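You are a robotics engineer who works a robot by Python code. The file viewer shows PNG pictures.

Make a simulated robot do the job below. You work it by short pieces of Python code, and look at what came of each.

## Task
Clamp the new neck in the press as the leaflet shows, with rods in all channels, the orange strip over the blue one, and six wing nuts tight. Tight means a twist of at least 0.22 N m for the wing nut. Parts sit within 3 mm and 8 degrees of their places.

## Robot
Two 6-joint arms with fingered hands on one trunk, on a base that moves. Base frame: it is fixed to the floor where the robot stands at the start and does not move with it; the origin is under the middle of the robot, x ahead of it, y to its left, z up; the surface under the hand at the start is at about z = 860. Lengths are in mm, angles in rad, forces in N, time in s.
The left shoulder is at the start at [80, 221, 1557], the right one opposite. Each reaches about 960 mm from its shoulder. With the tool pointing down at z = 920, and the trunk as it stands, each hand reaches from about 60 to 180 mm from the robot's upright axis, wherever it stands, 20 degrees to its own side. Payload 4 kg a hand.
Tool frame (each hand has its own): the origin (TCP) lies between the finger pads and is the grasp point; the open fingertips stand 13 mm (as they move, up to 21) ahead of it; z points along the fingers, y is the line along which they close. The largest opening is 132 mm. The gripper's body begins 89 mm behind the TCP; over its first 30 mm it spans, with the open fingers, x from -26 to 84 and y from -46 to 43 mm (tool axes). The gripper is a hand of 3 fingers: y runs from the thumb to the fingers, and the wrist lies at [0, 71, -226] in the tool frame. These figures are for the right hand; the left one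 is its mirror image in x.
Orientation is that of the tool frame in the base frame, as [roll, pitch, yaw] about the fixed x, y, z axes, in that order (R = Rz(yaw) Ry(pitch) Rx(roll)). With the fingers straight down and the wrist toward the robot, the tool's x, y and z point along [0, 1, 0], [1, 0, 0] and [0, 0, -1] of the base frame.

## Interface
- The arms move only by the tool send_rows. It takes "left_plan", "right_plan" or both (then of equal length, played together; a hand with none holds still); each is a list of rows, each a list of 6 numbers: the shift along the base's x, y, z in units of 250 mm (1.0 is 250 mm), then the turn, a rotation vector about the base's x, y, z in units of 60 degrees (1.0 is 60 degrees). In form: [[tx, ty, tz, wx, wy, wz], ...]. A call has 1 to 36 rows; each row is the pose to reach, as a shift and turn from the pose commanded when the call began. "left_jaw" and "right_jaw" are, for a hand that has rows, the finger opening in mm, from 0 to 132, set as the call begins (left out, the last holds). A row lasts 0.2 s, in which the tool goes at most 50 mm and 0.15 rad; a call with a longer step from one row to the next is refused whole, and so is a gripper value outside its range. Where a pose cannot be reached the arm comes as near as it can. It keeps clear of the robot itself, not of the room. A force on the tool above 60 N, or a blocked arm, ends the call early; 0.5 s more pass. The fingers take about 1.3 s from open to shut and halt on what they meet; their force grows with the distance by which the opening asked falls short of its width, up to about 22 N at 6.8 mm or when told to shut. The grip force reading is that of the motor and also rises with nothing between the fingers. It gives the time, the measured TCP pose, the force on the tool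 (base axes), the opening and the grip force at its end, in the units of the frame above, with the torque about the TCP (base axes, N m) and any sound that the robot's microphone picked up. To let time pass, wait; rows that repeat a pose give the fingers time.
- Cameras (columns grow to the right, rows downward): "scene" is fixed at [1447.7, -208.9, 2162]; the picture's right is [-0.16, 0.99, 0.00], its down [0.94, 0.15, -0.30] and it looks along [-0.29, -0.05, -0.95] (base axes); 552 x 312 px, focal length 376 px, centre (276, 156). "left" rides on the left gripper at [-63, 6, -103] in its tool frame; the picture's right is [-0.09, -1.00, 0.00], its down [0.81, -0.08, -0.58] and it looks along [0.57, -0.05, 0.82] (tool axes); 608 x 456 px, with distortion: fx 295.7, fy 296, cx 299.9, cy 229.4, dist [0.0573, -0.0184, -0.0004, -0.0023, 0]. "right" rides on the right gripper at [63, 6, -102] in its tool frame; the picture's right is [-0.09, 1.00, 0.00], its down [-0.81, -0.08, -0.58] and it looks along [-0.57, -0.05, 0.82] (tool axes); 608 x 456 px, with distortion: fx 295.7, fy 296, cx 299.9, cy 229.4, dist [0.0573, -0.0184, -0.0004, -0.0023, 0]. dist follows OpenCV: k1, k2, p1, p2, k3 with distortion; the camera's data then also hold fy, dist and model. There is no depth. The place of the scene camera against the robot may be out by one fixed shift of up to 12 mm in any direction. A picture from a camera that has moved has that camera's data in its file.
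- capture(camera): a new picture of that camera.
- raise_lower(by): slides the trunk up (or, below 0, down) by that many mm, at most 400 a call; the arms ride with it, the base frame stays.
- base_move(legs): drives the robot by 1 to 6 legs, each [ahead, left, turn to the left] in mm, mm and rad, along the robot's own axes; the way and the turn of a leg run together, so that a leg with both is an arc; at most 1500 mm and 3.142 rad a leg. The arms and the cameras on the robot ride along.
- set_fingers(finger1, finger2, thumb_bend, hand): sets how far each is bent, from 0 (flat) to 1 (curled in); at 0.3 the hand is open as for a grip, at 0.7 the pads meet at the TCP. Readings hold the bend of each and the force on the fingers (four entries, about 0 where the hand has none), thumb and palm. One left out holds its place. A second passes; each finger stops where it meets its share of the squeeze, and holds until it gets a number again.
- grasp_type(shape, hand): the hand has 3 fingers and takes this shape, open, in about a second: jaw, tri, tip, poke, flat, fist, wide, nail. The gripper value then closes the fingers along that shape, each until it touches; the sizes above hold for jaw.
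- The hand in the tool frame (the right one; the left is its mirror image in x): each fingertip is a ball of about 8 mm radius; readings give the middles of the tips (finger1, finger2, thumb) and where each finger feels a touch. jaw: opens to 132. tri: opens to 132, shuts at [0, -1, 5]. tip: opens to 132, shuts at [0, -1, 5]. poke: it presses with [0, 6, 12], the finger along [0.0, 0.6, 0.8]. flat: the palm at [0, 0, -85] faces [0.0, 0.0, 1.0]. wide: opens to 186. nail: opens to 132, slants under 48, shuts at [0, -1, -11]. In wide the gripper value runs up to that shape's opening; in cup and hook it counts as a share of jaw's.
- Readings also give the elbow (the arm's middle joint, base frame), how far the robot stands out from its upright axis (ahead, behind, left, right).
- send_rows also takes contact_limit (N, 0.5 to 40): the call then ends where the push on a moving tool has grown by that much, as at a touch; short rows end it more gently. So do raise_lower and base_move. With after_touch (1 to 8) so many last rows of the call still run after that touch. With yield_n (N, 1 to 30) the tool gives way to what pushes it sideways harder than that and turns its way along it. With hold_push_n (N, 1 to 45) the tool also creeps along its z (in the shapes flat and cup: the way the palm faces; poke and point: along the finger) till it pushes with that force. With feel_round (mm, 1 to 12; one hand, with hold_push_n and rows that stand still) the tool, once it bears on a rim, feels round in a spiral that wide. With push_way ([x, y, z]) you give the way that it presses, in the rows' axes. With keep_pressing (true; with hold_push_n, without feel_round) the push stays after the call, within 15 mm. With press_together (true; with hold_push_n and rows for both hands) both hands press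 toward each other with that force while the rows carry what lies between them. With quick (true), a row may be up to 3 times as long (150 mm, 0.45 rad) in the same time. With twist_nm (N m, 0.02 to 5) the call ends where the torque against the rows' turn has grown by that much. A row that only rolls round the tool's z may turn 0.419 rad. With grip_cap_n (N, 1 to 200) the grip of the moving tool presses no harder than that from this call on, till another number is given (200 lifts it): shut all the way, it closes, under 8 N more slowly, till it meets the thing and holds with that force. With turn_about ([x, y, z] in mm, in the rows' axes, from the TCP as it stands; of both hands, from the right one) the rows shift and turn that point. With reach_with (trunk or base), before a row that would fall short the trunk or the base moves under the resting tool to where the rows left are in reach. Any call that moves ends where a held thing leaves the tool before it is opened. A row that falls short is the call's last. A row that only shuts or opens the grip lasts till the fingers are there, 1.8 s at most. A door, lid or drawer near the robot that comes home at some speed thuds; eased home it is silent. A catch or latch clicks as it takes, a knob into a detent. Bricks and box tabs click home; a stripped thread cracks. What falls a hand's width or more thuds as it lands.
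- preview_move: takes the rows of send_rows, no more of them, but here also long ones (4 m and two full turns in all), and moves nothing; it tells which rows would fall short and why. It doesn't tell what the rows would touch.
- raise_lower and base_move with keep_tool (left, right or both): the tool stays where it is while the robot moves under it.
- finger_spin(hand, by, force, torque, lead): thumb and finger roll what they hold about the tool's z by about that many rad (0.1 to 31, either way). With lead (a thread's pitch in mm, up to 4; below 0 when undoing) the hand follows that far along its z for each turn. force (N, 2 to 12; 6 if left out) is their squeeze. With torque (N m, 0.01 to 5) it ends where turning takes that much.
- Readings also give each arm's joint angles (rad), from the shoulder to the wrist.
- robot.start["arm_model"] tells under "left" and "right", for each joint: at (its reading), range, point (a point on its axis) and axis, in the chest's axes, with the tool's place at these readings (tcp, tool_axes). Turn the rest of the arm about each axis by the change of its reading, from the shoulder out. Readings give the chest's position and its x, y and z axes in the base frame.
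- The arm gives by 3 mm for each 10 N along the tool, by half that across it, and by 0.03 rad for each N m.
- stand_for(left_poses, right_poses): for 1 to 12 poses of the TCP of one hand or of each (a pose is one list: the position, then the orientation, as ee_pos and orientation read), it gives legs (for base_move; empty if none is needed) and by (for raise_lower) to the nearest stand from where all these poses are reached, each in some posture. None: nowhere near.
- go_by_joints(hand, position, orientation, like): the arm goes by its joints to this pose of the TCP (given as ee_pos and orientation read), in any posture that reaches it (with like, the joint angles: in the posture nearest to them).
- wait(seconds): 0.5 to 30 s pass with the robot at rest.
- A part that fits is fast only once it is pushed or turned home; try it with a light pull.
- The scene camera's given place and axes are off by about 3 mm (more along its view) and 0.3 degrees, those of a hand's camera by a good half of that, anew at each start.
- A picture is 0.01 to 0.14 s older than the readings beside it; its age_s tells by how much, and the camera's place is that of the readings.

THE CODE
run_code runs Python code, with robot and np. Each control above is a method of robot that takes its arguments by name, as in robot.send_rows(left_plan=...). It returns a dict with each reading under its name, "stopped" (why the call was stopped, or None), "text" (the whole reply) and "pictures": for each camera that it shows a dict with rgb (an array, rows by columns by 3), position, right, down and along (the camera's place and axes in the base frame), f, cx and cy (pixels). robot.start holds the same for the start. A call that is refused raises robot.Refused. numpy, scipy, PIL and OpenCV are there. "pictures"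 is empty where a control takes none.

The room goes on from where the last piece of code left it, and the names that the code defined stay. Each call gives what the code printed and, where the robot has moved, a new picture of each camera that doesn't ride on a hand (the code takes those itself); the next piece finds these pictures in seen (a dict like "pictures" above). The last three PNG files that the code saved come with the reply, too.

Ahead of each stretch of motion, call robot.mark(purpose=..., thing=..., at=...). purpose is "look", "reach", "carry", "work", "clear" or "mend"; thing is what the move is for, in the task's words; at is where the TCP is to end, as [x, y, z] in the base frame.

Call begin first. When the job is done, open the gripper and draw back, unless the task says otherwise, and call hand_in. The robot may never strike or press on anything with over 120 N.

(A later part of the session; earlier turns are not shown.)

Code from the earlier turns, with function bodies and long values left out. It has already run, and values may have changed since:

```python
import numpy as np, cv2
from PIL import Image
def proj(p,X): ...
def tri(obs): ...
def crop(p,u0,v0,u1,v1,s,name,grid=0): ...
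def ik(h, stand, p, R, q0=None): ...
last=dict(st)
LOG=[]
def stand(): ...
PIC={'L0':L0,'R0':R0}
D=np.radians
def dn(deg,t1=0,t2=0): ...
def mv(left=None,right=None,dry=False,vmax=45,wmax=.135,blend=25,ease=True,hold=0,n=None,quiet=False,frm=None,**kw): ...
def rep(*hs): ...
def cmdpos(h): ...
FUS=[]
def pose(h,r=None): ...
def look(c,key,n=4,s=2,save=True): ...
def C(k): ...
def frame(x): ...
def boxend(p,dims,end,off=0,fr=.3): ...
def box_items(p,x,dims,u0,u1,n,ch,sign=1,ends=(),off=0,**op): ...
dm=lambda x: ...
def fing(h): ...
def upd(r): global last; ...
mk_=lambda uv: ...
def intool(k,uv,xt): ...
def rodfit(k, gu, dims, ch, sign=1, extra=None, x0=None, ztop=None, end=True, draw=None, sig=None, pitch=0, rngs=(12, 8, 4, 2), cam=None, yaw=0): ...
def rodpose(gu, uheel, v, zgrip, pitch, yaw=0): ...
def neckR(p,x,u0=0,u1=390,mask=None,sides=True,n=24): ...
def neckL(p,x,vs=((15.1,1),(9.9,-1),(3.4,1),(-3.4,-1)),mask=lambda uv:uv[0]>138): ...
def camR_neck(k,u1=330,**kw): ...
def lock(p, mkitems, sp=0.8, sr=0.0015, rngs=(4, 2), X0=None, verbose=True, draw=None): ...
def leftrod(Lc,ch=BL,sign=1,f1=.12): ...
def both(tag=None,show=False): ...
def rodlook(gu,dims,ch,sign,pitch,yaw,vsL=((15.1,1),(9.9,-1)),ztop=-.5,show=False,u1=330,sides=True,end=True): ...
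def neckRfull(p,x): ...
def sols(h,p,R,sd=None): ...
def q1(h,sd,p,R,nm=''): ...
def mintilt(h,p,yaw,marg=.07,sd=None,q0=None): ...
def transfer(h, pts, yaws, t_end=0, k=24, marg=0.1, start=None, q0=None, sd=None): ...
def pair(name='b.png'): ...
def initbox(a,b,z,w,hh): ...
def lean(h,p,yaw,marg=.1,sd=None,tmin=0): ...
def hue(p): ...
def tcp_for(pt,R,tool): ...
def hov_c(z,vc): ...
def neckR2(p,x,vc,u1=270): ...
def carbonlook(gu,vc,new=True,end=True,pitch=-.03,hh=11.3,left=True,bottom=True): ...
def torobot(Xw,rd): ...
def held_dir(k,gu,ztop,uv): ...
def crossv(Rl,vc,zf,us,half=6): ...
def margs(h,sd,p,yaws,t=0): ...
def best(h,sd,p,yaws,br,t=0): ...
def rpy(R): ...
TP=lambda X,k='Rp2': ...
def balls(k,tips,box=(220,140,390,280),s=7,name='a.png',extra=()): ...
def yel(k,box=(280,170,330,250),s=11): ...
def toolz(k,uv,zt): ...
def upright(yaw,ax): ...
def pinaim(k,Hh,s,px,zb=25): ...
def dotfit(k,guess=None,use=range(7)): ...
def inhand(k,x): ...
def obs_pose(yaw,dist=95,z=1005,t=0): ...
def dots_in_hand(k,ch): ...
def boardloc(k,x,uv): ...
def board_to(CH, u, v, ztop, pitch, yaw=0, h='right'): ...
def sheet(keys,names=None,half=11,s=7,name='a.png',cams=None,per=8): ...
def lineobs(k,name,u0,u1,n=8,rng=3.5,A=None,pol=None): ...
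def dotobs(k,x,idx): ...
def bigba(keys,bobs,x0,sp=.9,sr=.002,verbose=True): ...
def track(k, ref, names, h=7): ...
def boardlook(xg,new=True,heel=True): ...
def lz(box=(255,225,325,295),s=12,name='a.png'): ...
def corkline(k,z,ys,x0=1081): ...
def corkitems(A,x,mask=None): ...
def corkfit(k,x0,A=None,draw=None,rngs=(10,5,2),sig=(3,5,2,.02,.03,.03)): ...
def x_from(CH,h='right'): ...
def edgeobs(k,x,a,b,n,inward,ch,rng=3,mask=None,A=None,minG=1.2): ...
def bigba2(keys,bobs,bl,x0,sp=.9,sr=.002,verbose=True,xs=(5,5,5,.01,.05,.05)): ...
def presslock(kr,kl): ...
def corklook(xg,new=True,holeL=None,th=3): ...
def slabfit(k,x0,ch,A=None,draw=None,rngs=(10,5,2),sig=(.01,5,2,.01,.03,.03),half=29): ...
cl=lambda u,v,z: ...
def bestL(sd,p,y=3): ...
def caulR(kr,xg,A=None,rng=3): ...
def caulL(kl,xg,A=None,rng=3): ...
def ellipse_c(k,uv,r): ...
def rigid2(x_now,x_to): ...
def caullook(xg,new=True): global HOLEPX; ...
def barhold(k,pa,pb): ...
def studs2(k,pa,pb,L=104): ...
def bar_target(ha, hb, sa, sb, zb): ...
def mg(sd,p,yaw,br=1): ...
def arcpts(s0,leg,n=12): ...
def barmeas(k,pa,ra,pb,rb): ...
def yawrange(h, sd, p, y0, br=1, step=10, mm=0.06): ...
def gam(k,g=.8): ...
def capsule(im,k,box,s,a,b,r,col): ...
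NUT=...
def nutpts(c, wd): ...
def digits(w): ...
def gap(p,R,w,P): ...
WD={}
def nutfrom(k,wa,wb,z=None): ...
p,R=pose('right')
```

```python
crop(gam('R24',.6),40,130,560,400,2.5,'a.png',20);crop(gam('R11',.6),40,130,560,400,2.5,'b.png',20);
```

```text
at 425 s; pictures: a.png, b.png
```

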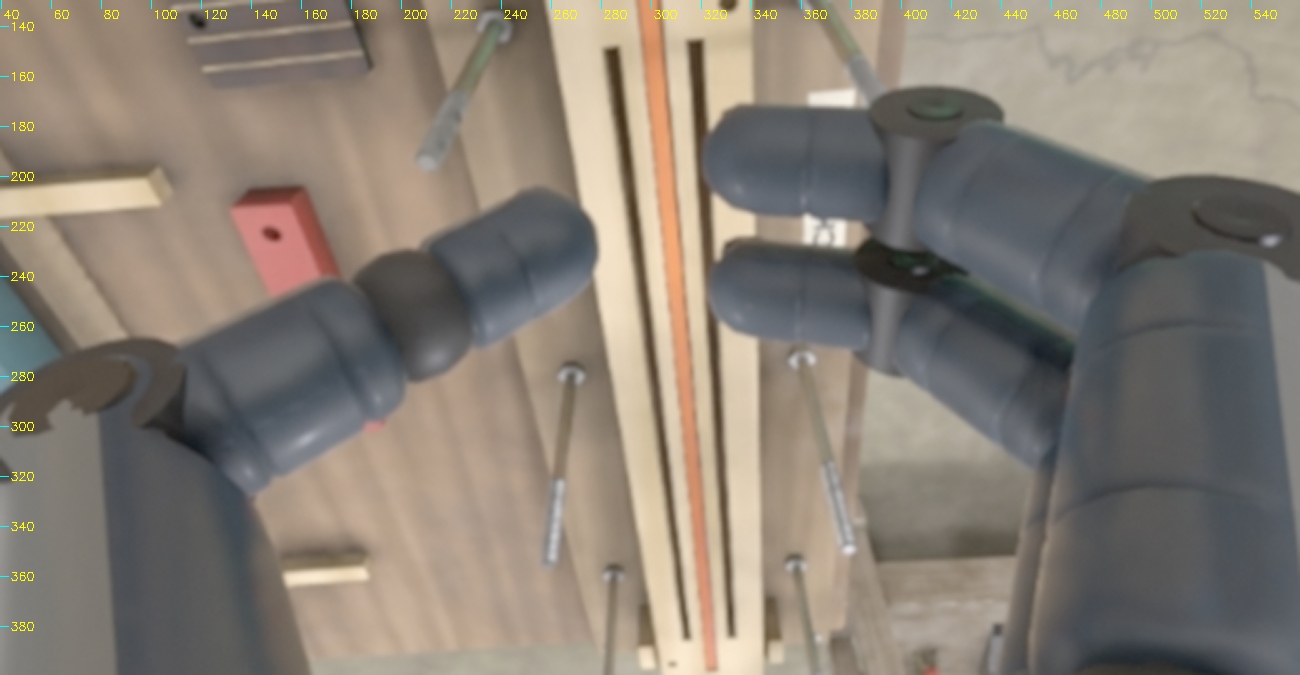

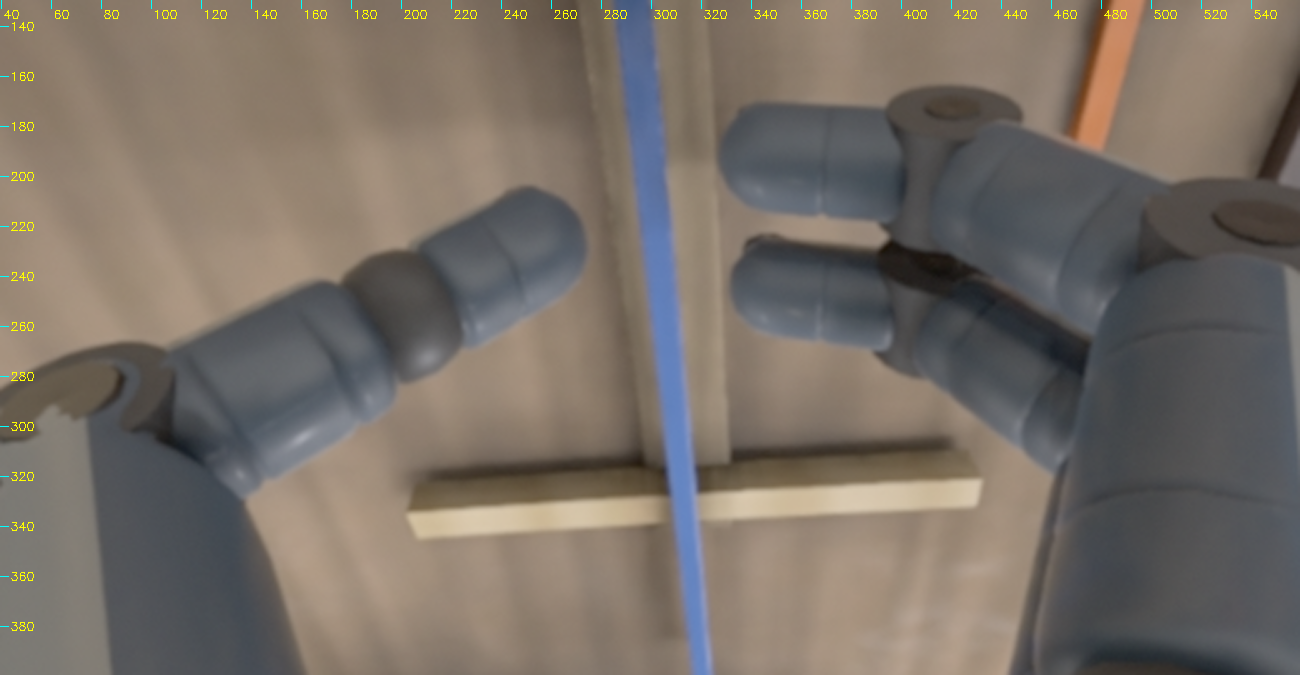

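```python
k='R24'
print('thumb ball',intool(k,(255.5,228),0),'joint',intool(k,(205,255),0),'knuckle',intool(k,(72,285),13))
print('finger ball',intool(k,(342,194),12),'joint',intool(k,(414,174),21),'knuckle',intool(k,(537,217),23), 'f2 joint',intool(k,(406,235),-3))
```

```text
thumb ball [ -0.  -16.9 -10.5] joint [ -0.  -32.4 -24.5] knuckle [ 13.  -55.2 -48.6]
finger ball [ 12.   15.7 -11.4] joint [ 21.   36.4 -19.1] knuckle [ 23.   52.3 -48.4] f2 joint [ -3.   37.2 -17.6]
at 425 s; pictures: none, as the robot has not moved
```

```python
sd=stand()
def branchq(sd,p,yaw):
    s=[o for o in ik('right',sd,p,dn(yaw)) if abs(o['q'][3])<2]
    return [(round(o['marg'],2),round(o['q'][5],1)) for o in s]
for n_ in 'ABCDEF':
    x,y,_=NUT[n_]
    for yw in(WD[n_],WD[n_]-180):
        R=dn(yw);p=np.array([x,y,889.])-R[:,1]*8.5
        g_={m:gap(p,R,25,nutpts([NUT[m][0],NUT[m][1],874.5],WD[m])).tolist() for m in 'ABCDEF'}
        print(n_,round(yw),branchq(sd,p,yw),branchq(sd,p+[0,0,30],yw),{m:v for m,v in g_.items() if min(v)<4 and m!=n_},g_[n_])
```

```text
A 94 [] [] {} [1.9, 1.9, 4.1]
A -86 [(np.float64(0.73), np.float64(-2.0))] [(np.float64(0.9), np.float64(-2.1))] {'B': [2.1, 25.9, 25.7]} [1.9, 1.9, 4.1]
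B 97 [] [] {'A': [1.5, 25.4, 27.4]} [1.9, 1.9, 4.1]
B -83 [(np.float64(0.85), np.float64(-2.2))] [(np.float64(0.78), np.float64(-2.2))] {} [1.9, 1.9, 4.1]
C 93 [] [] {'D': [45.3, 42.4, -1.9]} [1.9, 1.9, 4.1]
C -87 [(np.float64(0.68), np.float64(-1.9))] [(np.float64(0.87), np.float64(-2.0))] {} [1.9, 1.9, 4.1]
D 85 [] [(np.float64(0.32), np.float64(0.8))] {} [1.9, 1.9, 4.1]
D -95 [(np.float64(0.89), np.float64(-1.8))] [(np.float64(0.85), np.float64(-1.8))] {'C': [45.5, 40.7, 0.7]} [1.9, 1.9, 4.1]
E 136 [] [(np.float64(0.17), np.float64(0.0))] {} [1.9, 1.9, 4.1]
E -44 [] [] {} [1.9, 1.9, 4.1]
F 177 [(np.float64(0.22), np.float64(-0.5))] [(np.float64(0.09), np.float64(-0.6))] {} [1.9, 1.9, 4.1]
F -3 [(np.float64(0.83), np.float64(2.2))] [(np.float64(0.76), np.float64(2.2))] {'D': [39.6, 45.9, -3.3]} [1.9, 1.9, 4.1]
at 425 s; pictures: none, as the robot has not moved
```

```python
def mq(sd,p,yaw):
    s=[o for o in ik('right',sd,p,dn(yaw)) if abs(o['q'][3])<2]
    if not s:return '  -  '
    o=max(s,key=lambda o:o['marg']);return '%.2f(q3 %.1f,q6 %.1f)'%(o['marg'],o['q'][2],o['q'][5])
s0=stand()
for dx,dy,cz in[(0,0,1555),(0,0,1535),(0,0,1515),(-25,45,1565),(-25,45,1550)]:
    sd=(s0[0]+dx,s0[1]+dy,s0[2],cz);print(dx,dy,cz)
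    for n_,yw in[('A',94),('B',97),('C',93),('D',85),('E',136),('F',177)]:
        x,y,_=NUT[n_];R=dn(yw);p=np.array([x,y,889.])-R[:,1]*8.5
        print('   ',n_,mq(sd,p,yw),mq(sd,p+[0,0,22],yw))
```

```text
0 0 1555
    A   -     -  
    B   -   0.18(q3 0.2,q6 0.5)
    C   -     -  
    D 0.36(q3 0.5,q6 0.8) 0.26(q3 0.7,q6 0.9)
    E 0.18(q3 0.2,q6 0.0) 0.06(q3 0.6,q6 0.0)
    F 0.11(q3 0.8,q6 -0.6) 0.03(q3 0.9,q6 -0.6)
0 0 1535
    A   -     -  
    B   -   0.14(q3 0.6,q6 0.5)
    C   -     -  
    D 0.26(q3 0.7,q6 0.9) 0.18(q3 0.8,q6 0.9)
    E 0.07(q3 0.6,q6 0.0)   -  
    F 0.03(q3 0.9,q6 -0.6)   -  
0 0 1515
    A   -   0.21(q3 0.4,q6 0.6)
    B 0.15(q3 0.5,q6 0.5) 0.04(q3 0.7,q6 0.6)
    C   -   0.23(q3 0.4,q6 0.7)
    D 0.19(q3 0.8,q6 0.9) 0.12(q3 0.9,q6 1.0)
    E   -     -  
    F   -     -  
-25 45 1565
    A 0.33(q3 0.4,q6 0.6) 0.19(q3 0.6,q6 0.6)
    B 0.18(q3 0.7,q6 0.5) 0.08(q3 0.8,q6 0.6)
    C 0.36(q3 0.4,q6 0.7) 0.23(q3 0.6,q6 0.7)
    D 0.27(q3 0.9,q6 0.9) 0.19(q3 1.0,q6 1.0)
    E 0.03(q3 0.8,q6 0.1)   -  
    F 0.04(q3 1.0,q6 -0.5)   -  
-25 45 1550
    A 0.23(q3 0.6,q6 0.6) 0.12(q3 0.7,q6 0.7)
    B 0.11(q3 0.8,q6 0.6) 0.03(q3 0.9,q6 0.6)
    C 0.26(q3 0.6,q6 0.7) 0.16(q3 0.7,q6 0.8)
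    D 0.22(q3 1.0,q6 0.9) 0.15(q3 1.1,q6 1.0)
    E   -     -  
    F   -     -
at 425 s; pictures: none, as the robot has not moved
```

```python
robot.mark(purpose='mend',thing='wing nut',at=[1191.7,-126.6,891])
p,R=pose('right');cN=p+R[:,1]*2.3;print(cN,cmdpos('right'))
W=[]
for yw in(45.3,34,23,12,1):
    R_=dn(yw);q_=cN-R_[:,1]*2.3;q_[2]=892.5;W.append((q_,R_))
mv(right=W,right_jaw=15,pre=2,blend=1,hold=1)
fing('right')
look('right','N4',save=False)
balls('N4',last['right_fingertips'],box=(240,140,370,260),s=8)
```

```text
[1194.12993977 -126.67991684  891.96183002] [1192.61751954 -128.02148758  889.78608841]
  plan right n 11 minmarg 0.61 maxdq 0.12 elbowz 1226 err 0.0 q end [ 0.93  0.27  1.1   0.63 -0.96  2.02] elbow [1480. -369. 1226.]
  >> ["right joints allow a turn about the tool's z of: [0.524, -1.396]"]
t 428.5 stopped None | stand [1668.6   -682.8     -3.054 1578.2  ]
  right [1191.9 -127.1  890.7] rd- [-0.9 -0.2  0.5] yaw 1.11 z [0.009 0.003] F [-0.5, 0.3, -0.2] T [0.03, -0.01, -0.03] w 14.2 g 0.1 q [ 0.92  0.27  1.09  0.62 -0.96  2.02]
  tips [[12.2, 15.6, 5.2], [-12.6, 16.1, 5.6], [-0.5, -17.1, 4.4]] ff [0.0, 0.1, 0.0, 0.0, 0.1, 0.0] touch None
at 429 s; pictures: scene, a.png
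```

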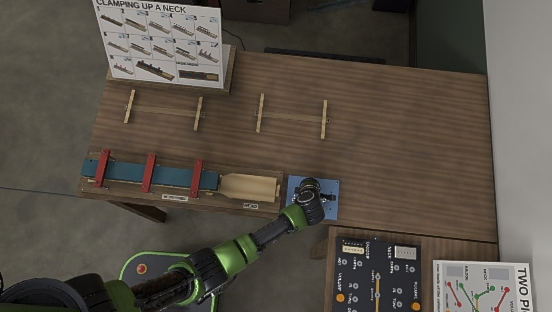

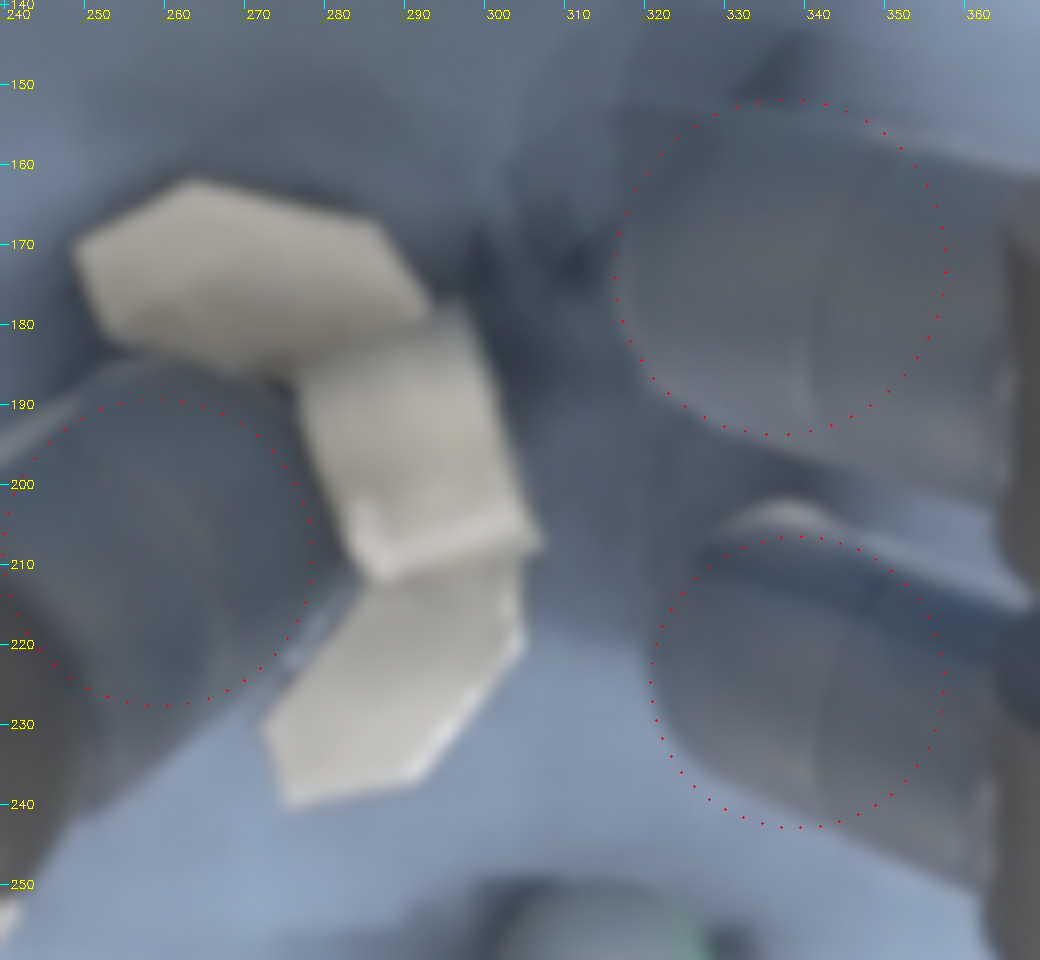

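```python
from scipy.optimize import least_squares
k='N4';A=C(k)
pix=np.array([(248.5,170.5),(263.5,161.7),(286.5,167.5),(252.5,182),(275.3,240.5),(292,237.3),(305,221),(272,231)])
def lying(x,poly):
    # body: wings along X, axis along Z, upper wing face at Y=+1.5 ; world: Z-> horizontal dir az, roll about the axis
    az,roll,pit=x[3],x[4],x[5]
    Z=np.array([np.cos(az)*np.cos(pit),np.sin(az)*np.cos(pit),np.sin(pit)]);Y=np.array([0,0,1.])-Z*Z[2];Y/=np.linalg.norm(Y);X=np.cross(Y,Z)
    X,Y=X*np.cos(roll)+Y*np.sin(roll),Y*np.cos(roll)-X*np.sin(roll)
    return np.array(x[:3]),np.c_[X,Y,Z]
def res(x):
    o,Rb=lying(x,None);po=np.array([(16,17),(17,10),(11,2),(11,17)],float)+x[6:].reshape(4,2)
    sg=np.sign(Rb[1,0]);B=[(sg*a,1.5,b) for a,b in po]+[(-sg*a,1.5,b) for a,b in po]
    return np.r_[(proj(A,o+np.array(B)@Rb.T)-pix).ravel(),x[6:]*1.0,(x[2]-881.5)*2,x[5]*10]
s=least_squares(res,np.r_[1188,-127,881.5,np.pi,0,0,np.zeros(8)]);print(s.x[:3].round(2),np.degrees(s.x[3:6]).round(1),s.x[6:].round(1),np.abs(s.fun[:16]).max())
o,Rb=lying(s.x,None)
box=(240,140,370,260);im=crop(gam(k,.7),*box,8,None,10)
an=np.linspace(0,2*np.pi,60)
for h_ in(0,8):
    for u,v in proj(A,o+np.c_[7*np.cos(an),7*np.sin(an),np.full(60,h_)]@Rb.T):cv2.circle(im,(int((u-box[0]+.5)*8),int((v-box[1]+.5)*8)),2,(255,0,0),-1)
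Image.fromarray(im).save('a.png');crop(PIC[k],0,0,608,456,2,'b.png',50);LY=(o,Rb)
```

```text
[1192.34 -124.3   881.53] [196.2  21.6   1.7] [-0.1  0.2 -0.  -0.2  0.7 -0.2  0.2  0.2] 0.4796058972625019
at 429 s; pictures: a.png, b.png
```

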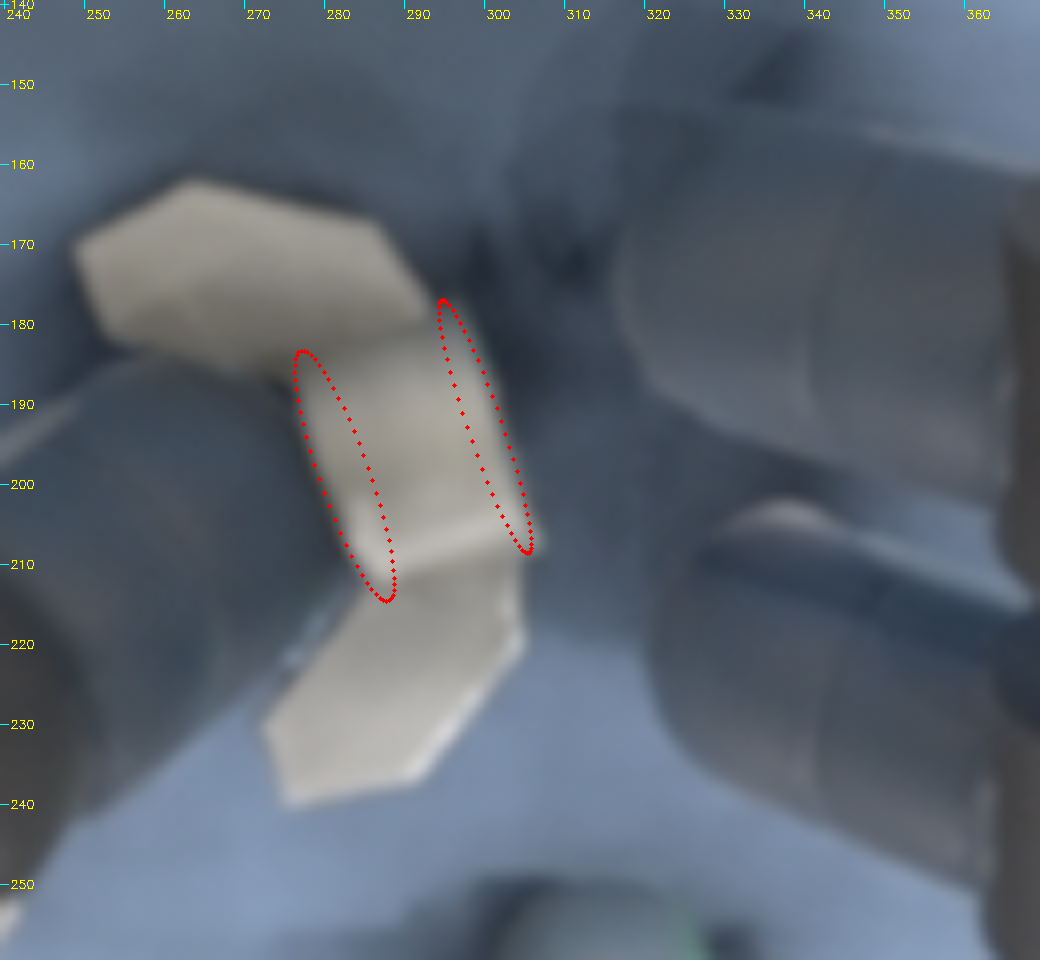

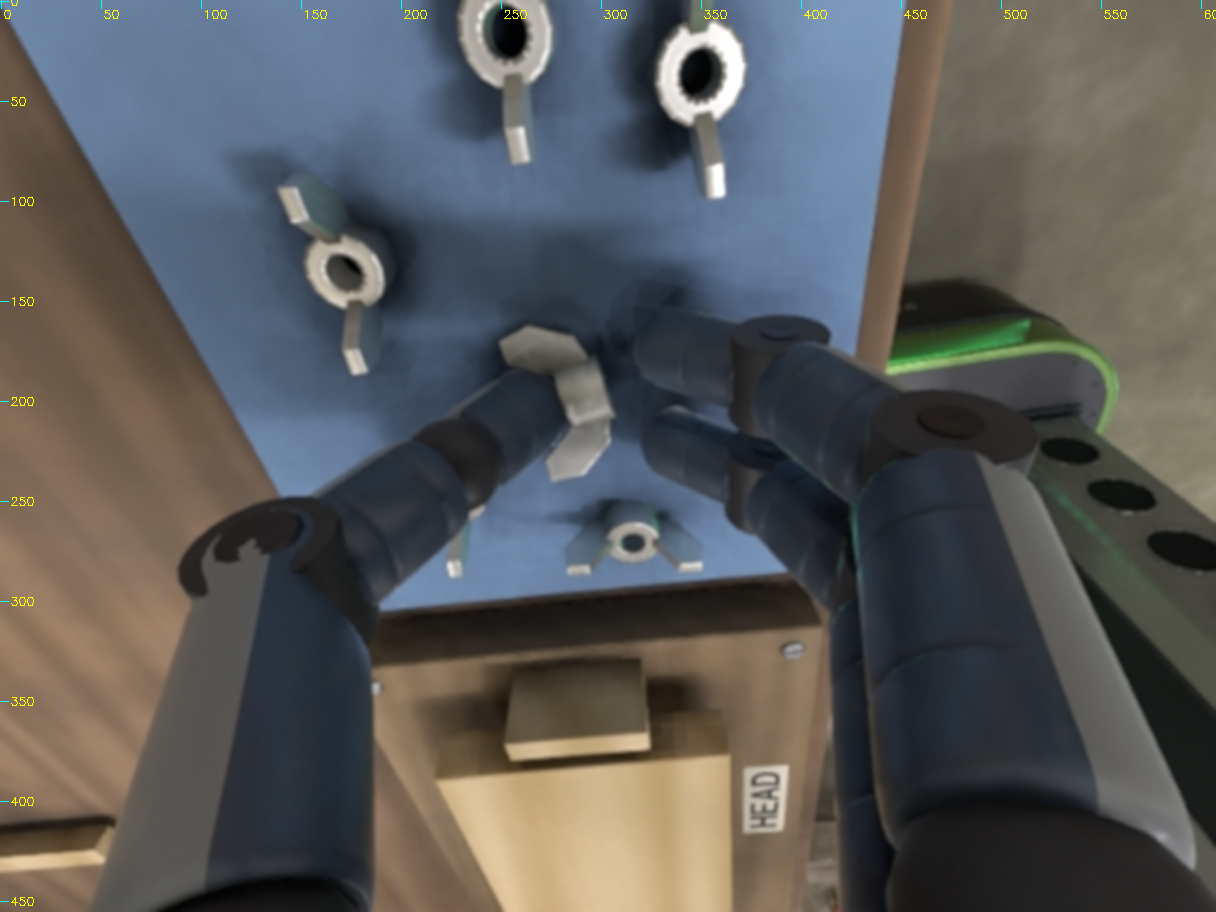

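```python
o,Rb=LY;dz=-Rb[:,2].copy();dz[2]=0;dz/=np.linalg.norm(dz);yw=np.degrees(np.arctan2(dz[1],dz[0]));print(yw,Rb.round(2))
R_=dn(yw);f2=np.array([-12,56,5.])
tgt=np.array([o[0],o[1],874.6+14+8+9])-dz*0.5-R_@f2;print(tgt)
robot.mark(purpose='mend',thing='wing nut',at=list(map(float,tgt)))
p,R=pose('right')
mv(right=[(p+[0,0,24],R)],vmax=14,quiet=True)
mv(right=[(tgt,R_)],right_jaw=96,vmax=20,hold=2)
fing('right')
look('right','N5',save=True)
```

```text
16.166803754176062 [[ 0.27 -0.08 -0.96]
 [-0.89  0.36 -0.28]
 [ 0.37  0.93  0.03]]
[1134.73306578 -128.51017411  910.6       ]
  >> ["right joints allow a turn about the tool's z of: [0.524, -1.745]"]
  plan right n 7 minmarg 0.87 maxdq 0.08 elbowz 1226 err 0.0 q end [ 0.86  0.43  0.91  0.7  -1.06  1.82] elbow [1433. -336. 1253.]
  >> ["right joints allow a turn about the tool's z of: [0.873, -0.698]"]
t 431.2 stopped None | stand [1667.7   -683.5     -3.054 1577.6  ]
  right [1134.1 -127.9  910.5] rd- [-0.4  0.   0.6] yaw 15.95 z [ 0.002 -0.003] F [0.3, -0.6, -0.1] T [0.04, 0.02, 0.01] w 95.6 g 0.1 q [ 0.87  0.44  0.9   0.7  -1.06  1.82]
  tips [[12.2, 56.0, 4.5], [-12.3, 55.7, 5.2], [0.3, -57.5, 3.9]] ff [0.0, 0.0, 0.0, 0.0, 0.0, 0.1] touch None
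at 431 s; pictures: scene, N5.png
```

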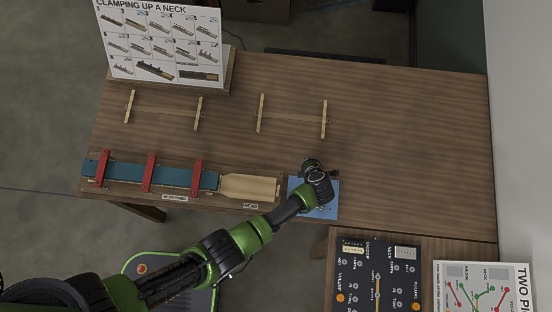

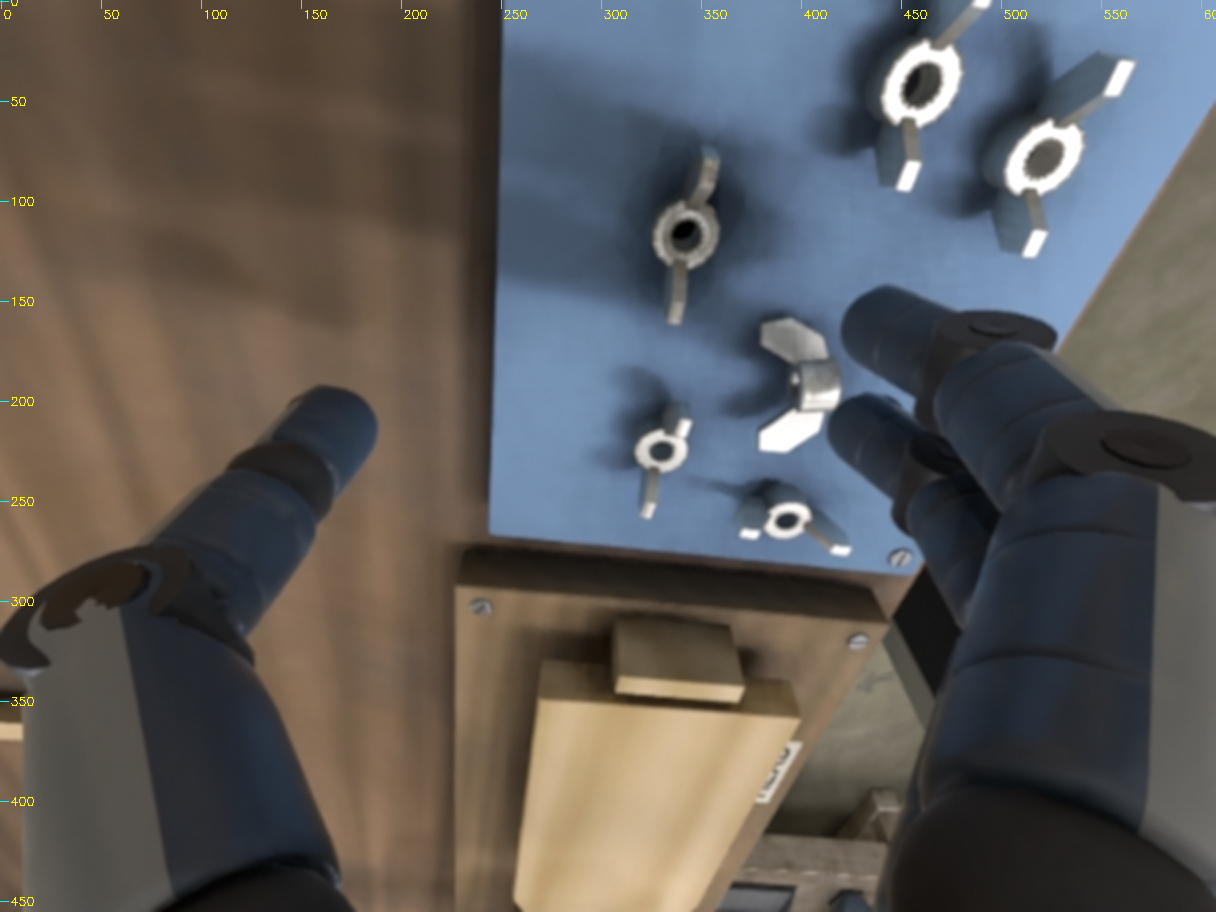

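```python
def drawnut(k,o,Rb,box,s,name='a.png',g=.7,tips=()):
    A=C(k);im=crop(gam(k,g),*box,s,None,10);an=np.linspace(0,2*np.pi,40)
    P=[np.c_[r*np.cos(an),r*np.sin(an),np.full(40,h_)] for r,h_ in((7,0),(7,8),(3,8))]
    poly=np.array([(6,8),(11,17),(16,17),(17,10),(11.5,2),(7,2)],float)
    for sg in(1,-1):
        for y in(1.5,-1.5):
            for i in range(5):
                t=np.linspace(0,1,6)[:,None];q=poly[i]*(1-t)+poly[i+1]*t;P.append(np.c_[sg*q[:,0],np.full(6,y),q[:,1]])
    for u,v in proj(A,o+np.vstack(P)@Rb.T):
        if np.isfinite(u):cv2.circle(im,(int((u-box[0]+.5)*s),int((v-box[1]+.5)*s)),1,(255,0,0),-1)
    p,R=PIC[k]['ee']
    for t_,r_ in tips:
        Xc=p+R@np.array(t_,float);d=Xc-A['position'];d/=np.linalg.norm(d);e1=np.cross(d,[1,0,0.3]);e1/=np.linalg.norm(e1);e2=np.cross(d,e1)
        for u,v in proj(A,Xc+r_*(np.cos(an)[:,None]*e1+np.sin(an)[:,None]*e2)):cv2.circle(im,(int((u-box[0]+.5)*s),int((v-box[1]+.5)*s)),1,(0,255,0),-1)
    if name:Image.fromarray(im).save(name)
    return im
drawnut('N5',*LY,(360,140,470,250),9,tips=[((-12,56,5),8),((12,56,5),8)]);
```

```text
at 431 s; pictures: a.png
```

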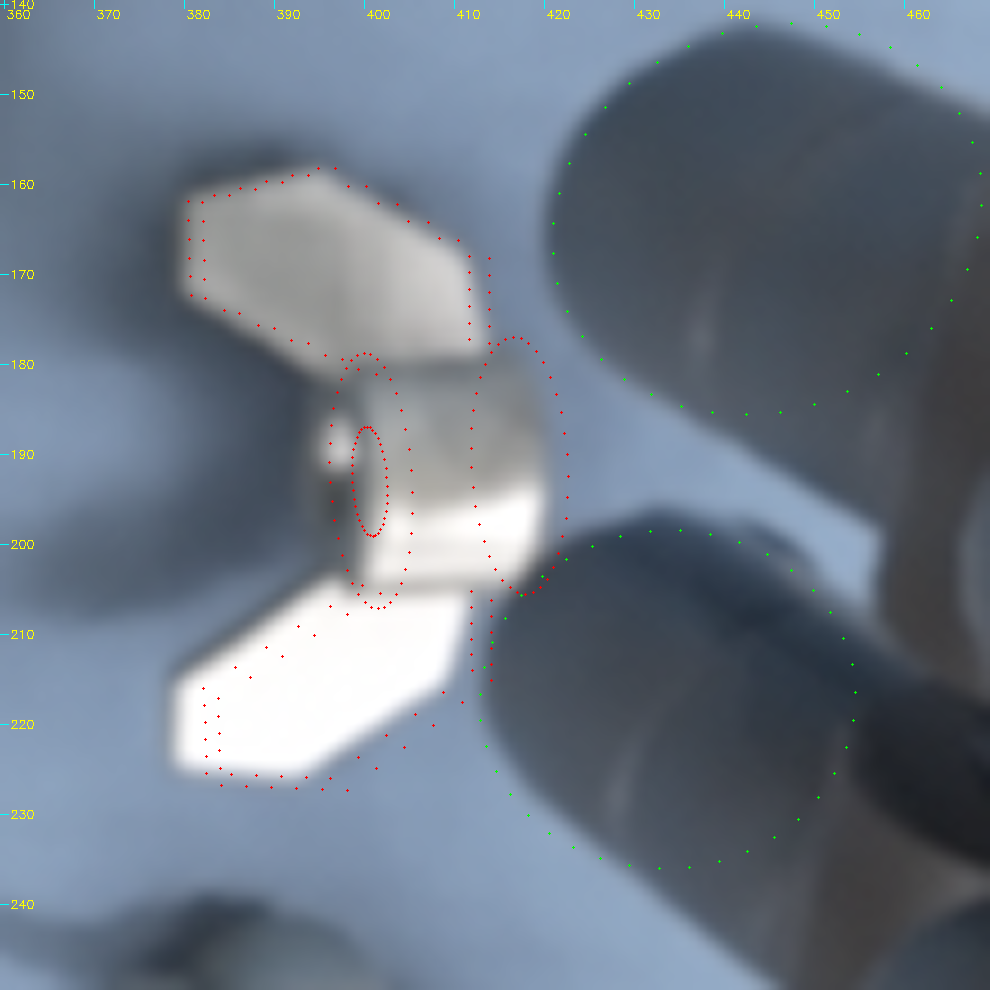

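```python
p,R=pose('right');t=p-R[:,1]*1.0
r=mv(right=[(t-[0,0,3],R),(np.array([t[0],t[1],899.0]),R)],vmax=3,blend=1,contact_limit=1.2);fing('right')
look('right','N6',save=False)
drawnut('N6',*LY,(360,140,470,250),9,tips=[((-12,56,5),8),((12,56,5),8)]);
```

```text
plan right n 6 minmarg 0.80 maxdq 0.02 elbowz 1254 err 0.0 q end [ 0.86  0.45  0.83  0.71 -1.03  1.79] elbow [1427. -331. 1257.]
  >> ["right joints allow a turn about the tool's z of: [0.873, -0.524]", "stopped in row 6 (right hand): the force on the tool changed by as much as was asked; the commanded pose now lies on the row's line, as far along as the tool got"]
t 433.4 stopped stopped in row 6 (right hand): the force on the tool changed by as much as was asked; the commanded pose now lies on the row's line, as far along as the tool got | stand [1668.    -683.6     -3.054 1577.6  ]
  right [1133.9 -128.1  899. ] rd- [-0.4  0.4  0.1] yaw 15.96 z [ 0.003 -0.004] F [0.6, -0.8, 0.6] T [0.0, -0.08, -0.01] w 95.0 g 0.1 q [ 0.86  0.46  0.83  0.71 -1.03  1.79]
  tips [[12.2, 56.0, 4.5], [-12.3, 55.7, 5.2], [0.3, -57.5, 3.9]] ff [0.0, 1.0, 0.0, 0.1, 0.0, 0.0] touch [None, [-10.9, 55.9, 12.3], None]
at 434 s; pictures: scene, a.png
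```

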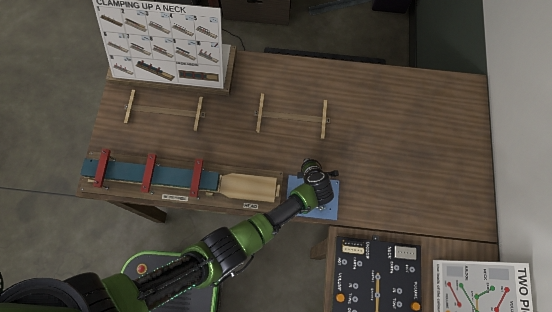

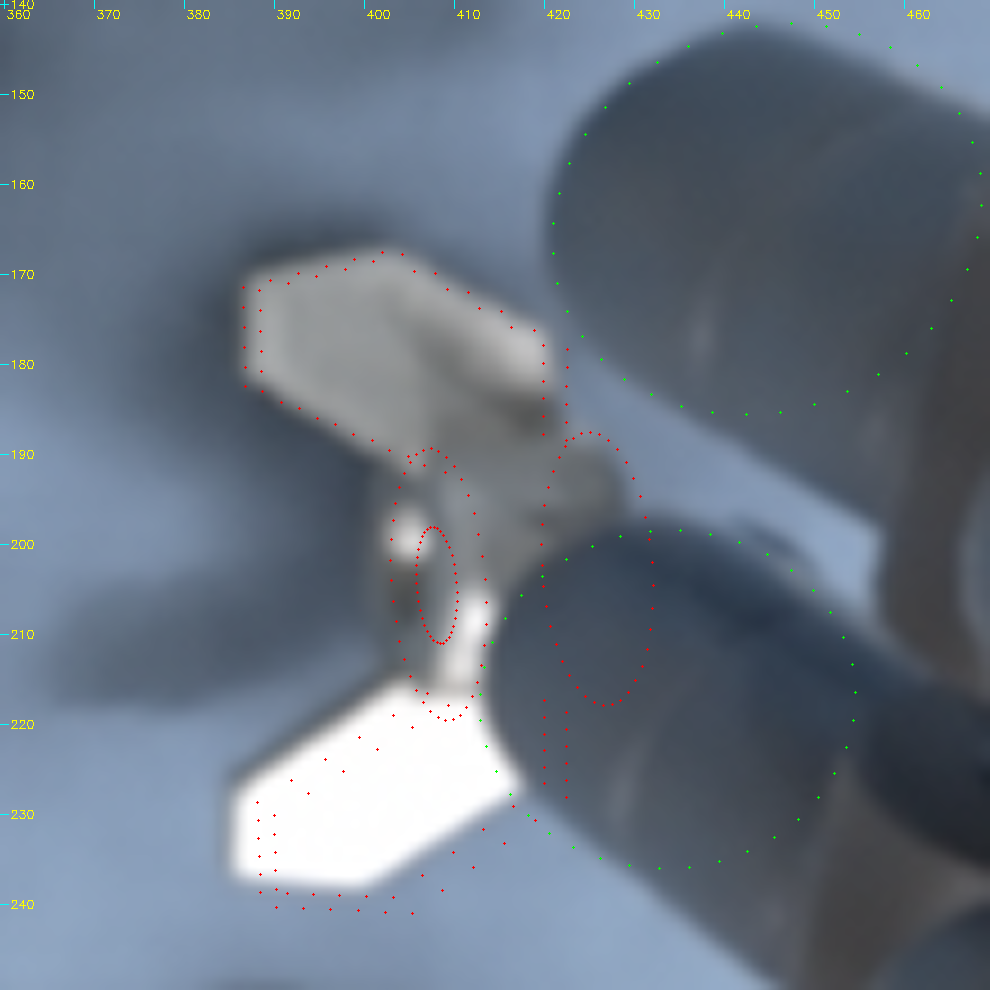

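```python
p,R=pose('right')
r=mv(right=[(p+R[:,1]*14.5,R)],n=6,ease=False,hold_push_n=1.5);fing('right')
look('right','N7',save=False)
drawnut('N7',*LY,(340,140,470,260),8,tips=[((-12,56,5),8),((12,56,5),8)]);
```

```text
plan right n 6 minmarg 0.80 maxdq 0.01 elbowz 1252 err 0.0 q end [ 0.89  0.43  0.88  0.71 -1.06  1.78] elbow [1437. -334. 1252.]
  >> ["right joints allow a turn about the tool's z of: [0.873, -0.698]"]
t 435.2 stopped None | stand [1668.    -683.6     -3.054 1577.6  ]
  right [1147.3 -124.5  898.8] rd- [-0.2  0.6  0.3] yaw 15.96 z [ 0.001 -0.004] F [0.5, 0.2, 0.3] T [0.0, -0.01, 0.01] w 94.7 g 0.1 q [ 0.89  0.43  0.87  0.71 -1.05  1.78]
  tips [[12.2, 56.0, 4.5], [-12.3, 55.7, 5.2], [0.3, -57.5, 3.9]] ff [0.1, 0.1, 0.0, 0.0, 0.1, 0.0] touch None
at 435 s; pictures: scene, a.png
```

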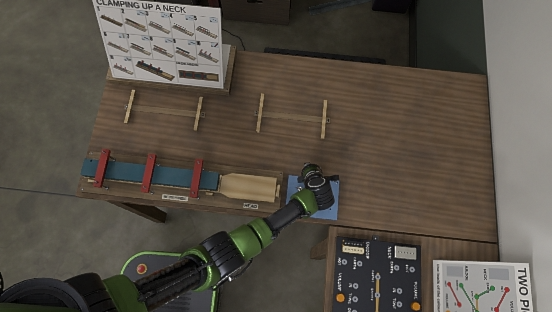

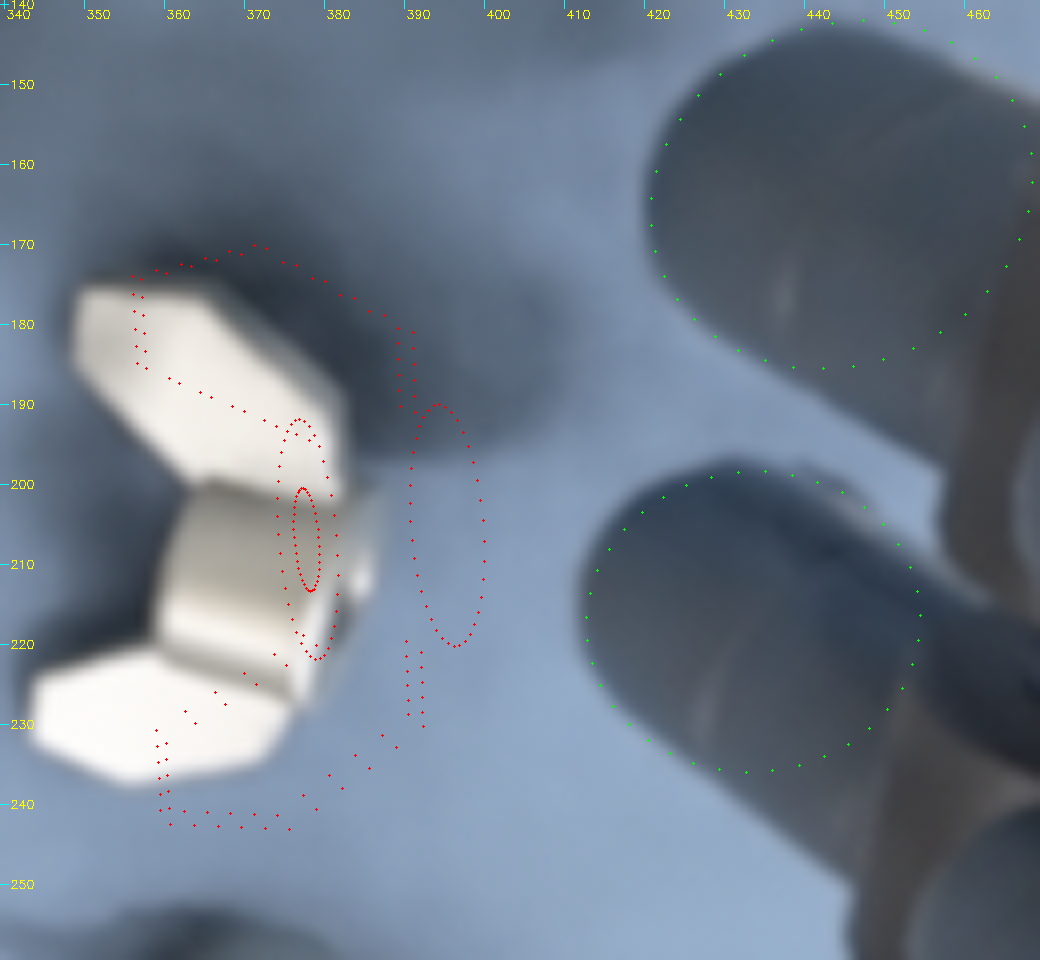

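```python
def fitlying(k,pix,x0,zc=880.0):
    A=C(k);pix=np.array(pix,float)
    def res(x):
        o,Rb=lying(x,None);po=np.array([(16,17.1),(17,9.9),(11.6,1.9),(11.1,17.1)],float)
        sg=np.sign(Rb[:,0]@PIC[k]['ee'][1][:,0]);B=[(sg*a,1.5,b) for a,b in po]+[(-sg*a,1.5,b) for a,b in po]
        return np.r_[(proj(A,o+np.array(B)@Rb.T)-pix).ravel(),(x[2]-zc)*1.5,x[5]*100]
    s=least_squares(res,x0);print(s.x[:3].round(2),np.degrees(s.x[3:6]).round(1),np.abs(s.fun[:16]).max().round(2));return lying(s.x,None)
LY6=fitlying('N6',[(386,171),(402,167.8),(419.5,177),(386.5,182),(385.2,237.3),(400,237.8),(417.5,227),(385.3,227)],[1191,-124,880,D(196),.35,0])
LY7=fitlying('N7',[(349.5,175.5),(364.5,175.5),(380,190),(348.5,185.5),(343,232.5),(355.5,237.7),(372,234.5),(343.5,224.5)],[1186,-127,880,D(180),0,0])
for k,L in(('N6',LY6),('N7',LY7)):
    p,R=PIC[k]['ee'];print(k,'base in tool',(R.T@(L[0]-p)).round(2))
drawnut('N7',*LY7,(320,150,470,260),7,tips=[((-12,56,5),8),((12,56,5),8)]);
```

```text
[1191.36 -124.84  879.82] [195.9  15.6   0. ] 0.8
[1187.02 -128.13  879.35] [188.2   0.9  -0.8] 4.88
N6 base in tool [-12.53  56.11  19.36]
N7 base in tool [-14.28  37.17  19.45]
at 435 s; pictures: a.png
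```

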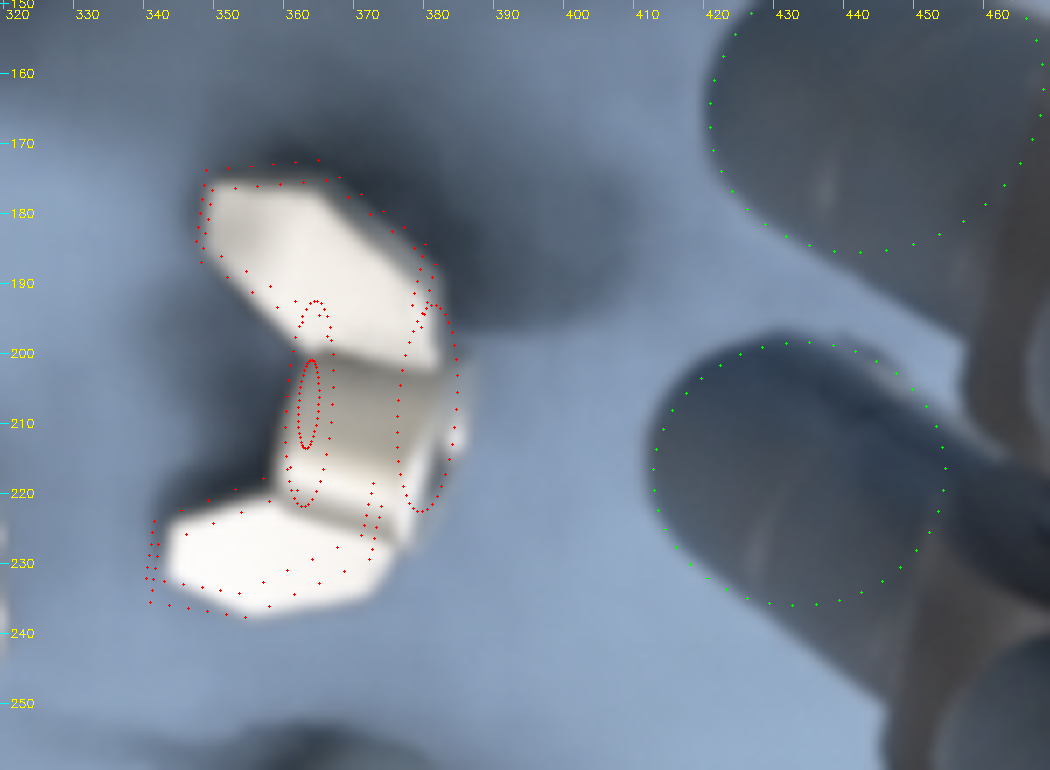

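```python
def fitlying(k,pix,x0,floor=872.8):
    A=C(k);pix=np.array(pix,float);NP=nutpts([0,0,0],0);NP=NP[NP[:,2]!=8.5];NP=np.r_[NP,[[7*np.cos(a),7*np.sin(a),8] for a in np.linspace(0,6.28,40)]]
    def res(x):
        o,Rb=lying(x,None);po=np.array([(16,17.1),(17,9.9),(11.6,1.9),(11.1,17.1)],float)
        sg=np.sign(Rb[:,0]@PIC[k]['ee'][1][:,0]);B=[(sg*a,1.5,b) for a,b in po]+[(-sg*a,1.5,b) for a,b in po]
        return np.r_[(proj(A,o+np.array(B)@Rb.T)-pix).ravel(),((o+NP@Rb.T)[:,2].min()-floor)*1.5]
    s=least_squares(res,x0);print(s.x[:3].round(2),np.degrees(s.x[3:6]).round(1),np.abs(s.fun[:16]).max().round(2));return lying(s.x,None)
LY7=fitlying('N7',[(349.5,175.5),(364.5,175.5),(380,190),(348.5,185.5),(343,232.5),(355.5,237.7),(372,234.5),(343.5,224.5)],[1186,-127,883,D(188),0,-.5])
drawnut('N7',*LY7,(320,150,470,260),7,tips=[((-12,56,5),8),((12,56,5),8)]);
```

```text
[1186.89 -128.9   882.7 ] [191.    2.1 -28.9] 0.94
at 435 s; pictures: a.png
```

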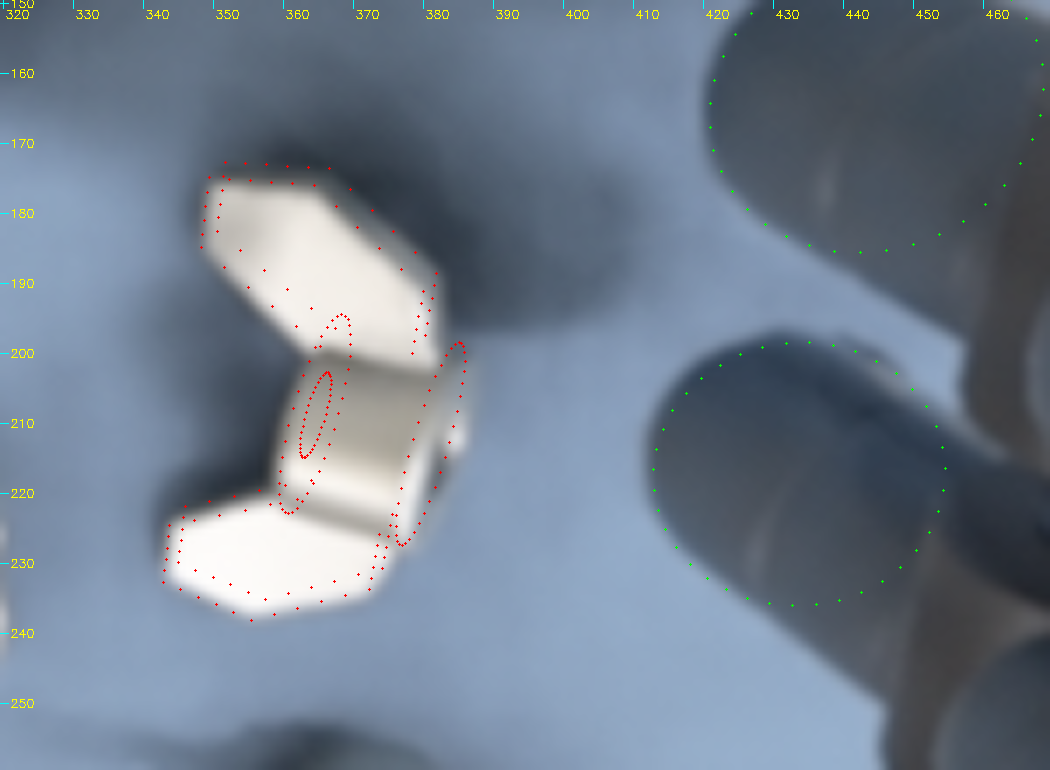

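```python
o,Rb=LY7;d=-Rb[:,2].copy();d[2]=0;d/=np.linalg.norm(d)
p,R=pose('right');f2=np.array([-12.1,55.8,5.2])
t=o-6.3*d-R@f2;t[2]=904.5;print(t,p)
mv(right=[(p+[0,0,7],R),(t+[0,0,1.3],R),(t,R)],vmax=9,blend=3,quiet=True)
look('right','N8',save=False)
LY8=None;p,R=pose('right');print('base in tool',(R.T@(o-p)).round(2))
drawnut('N8',*LY7,(360,140,490,260),8,tips=[((-12,56,5),8),((12,56,5),8)]);rep('right')
```

```text
[1123.72537724 -133.78774948  904.5       ] [1147.32942581 -124.54377811  898.75211738]
  >> ["right joints allow a turn about the tool's z of: [0.698, -0.524]"]
base in tool [-13.33  61.97  21.42]
t 436.6 stopped None | stand [1667.8   -683.5     -3.054 1577.6  ]
  right [1123.6 -133.1  904.1] rd- [-0.6 -0.  -0.5] yaw 15.96 z [ 0.001 -0.003] F [0.2, -0.1, -0.3] T [-0.03, 0.01, -0.02] w 95.1 g 0.0 q [ 0.84  0.46  0.84  0.71 -1.02  1.81]
at 437 s; pictures: scene, a.png
```

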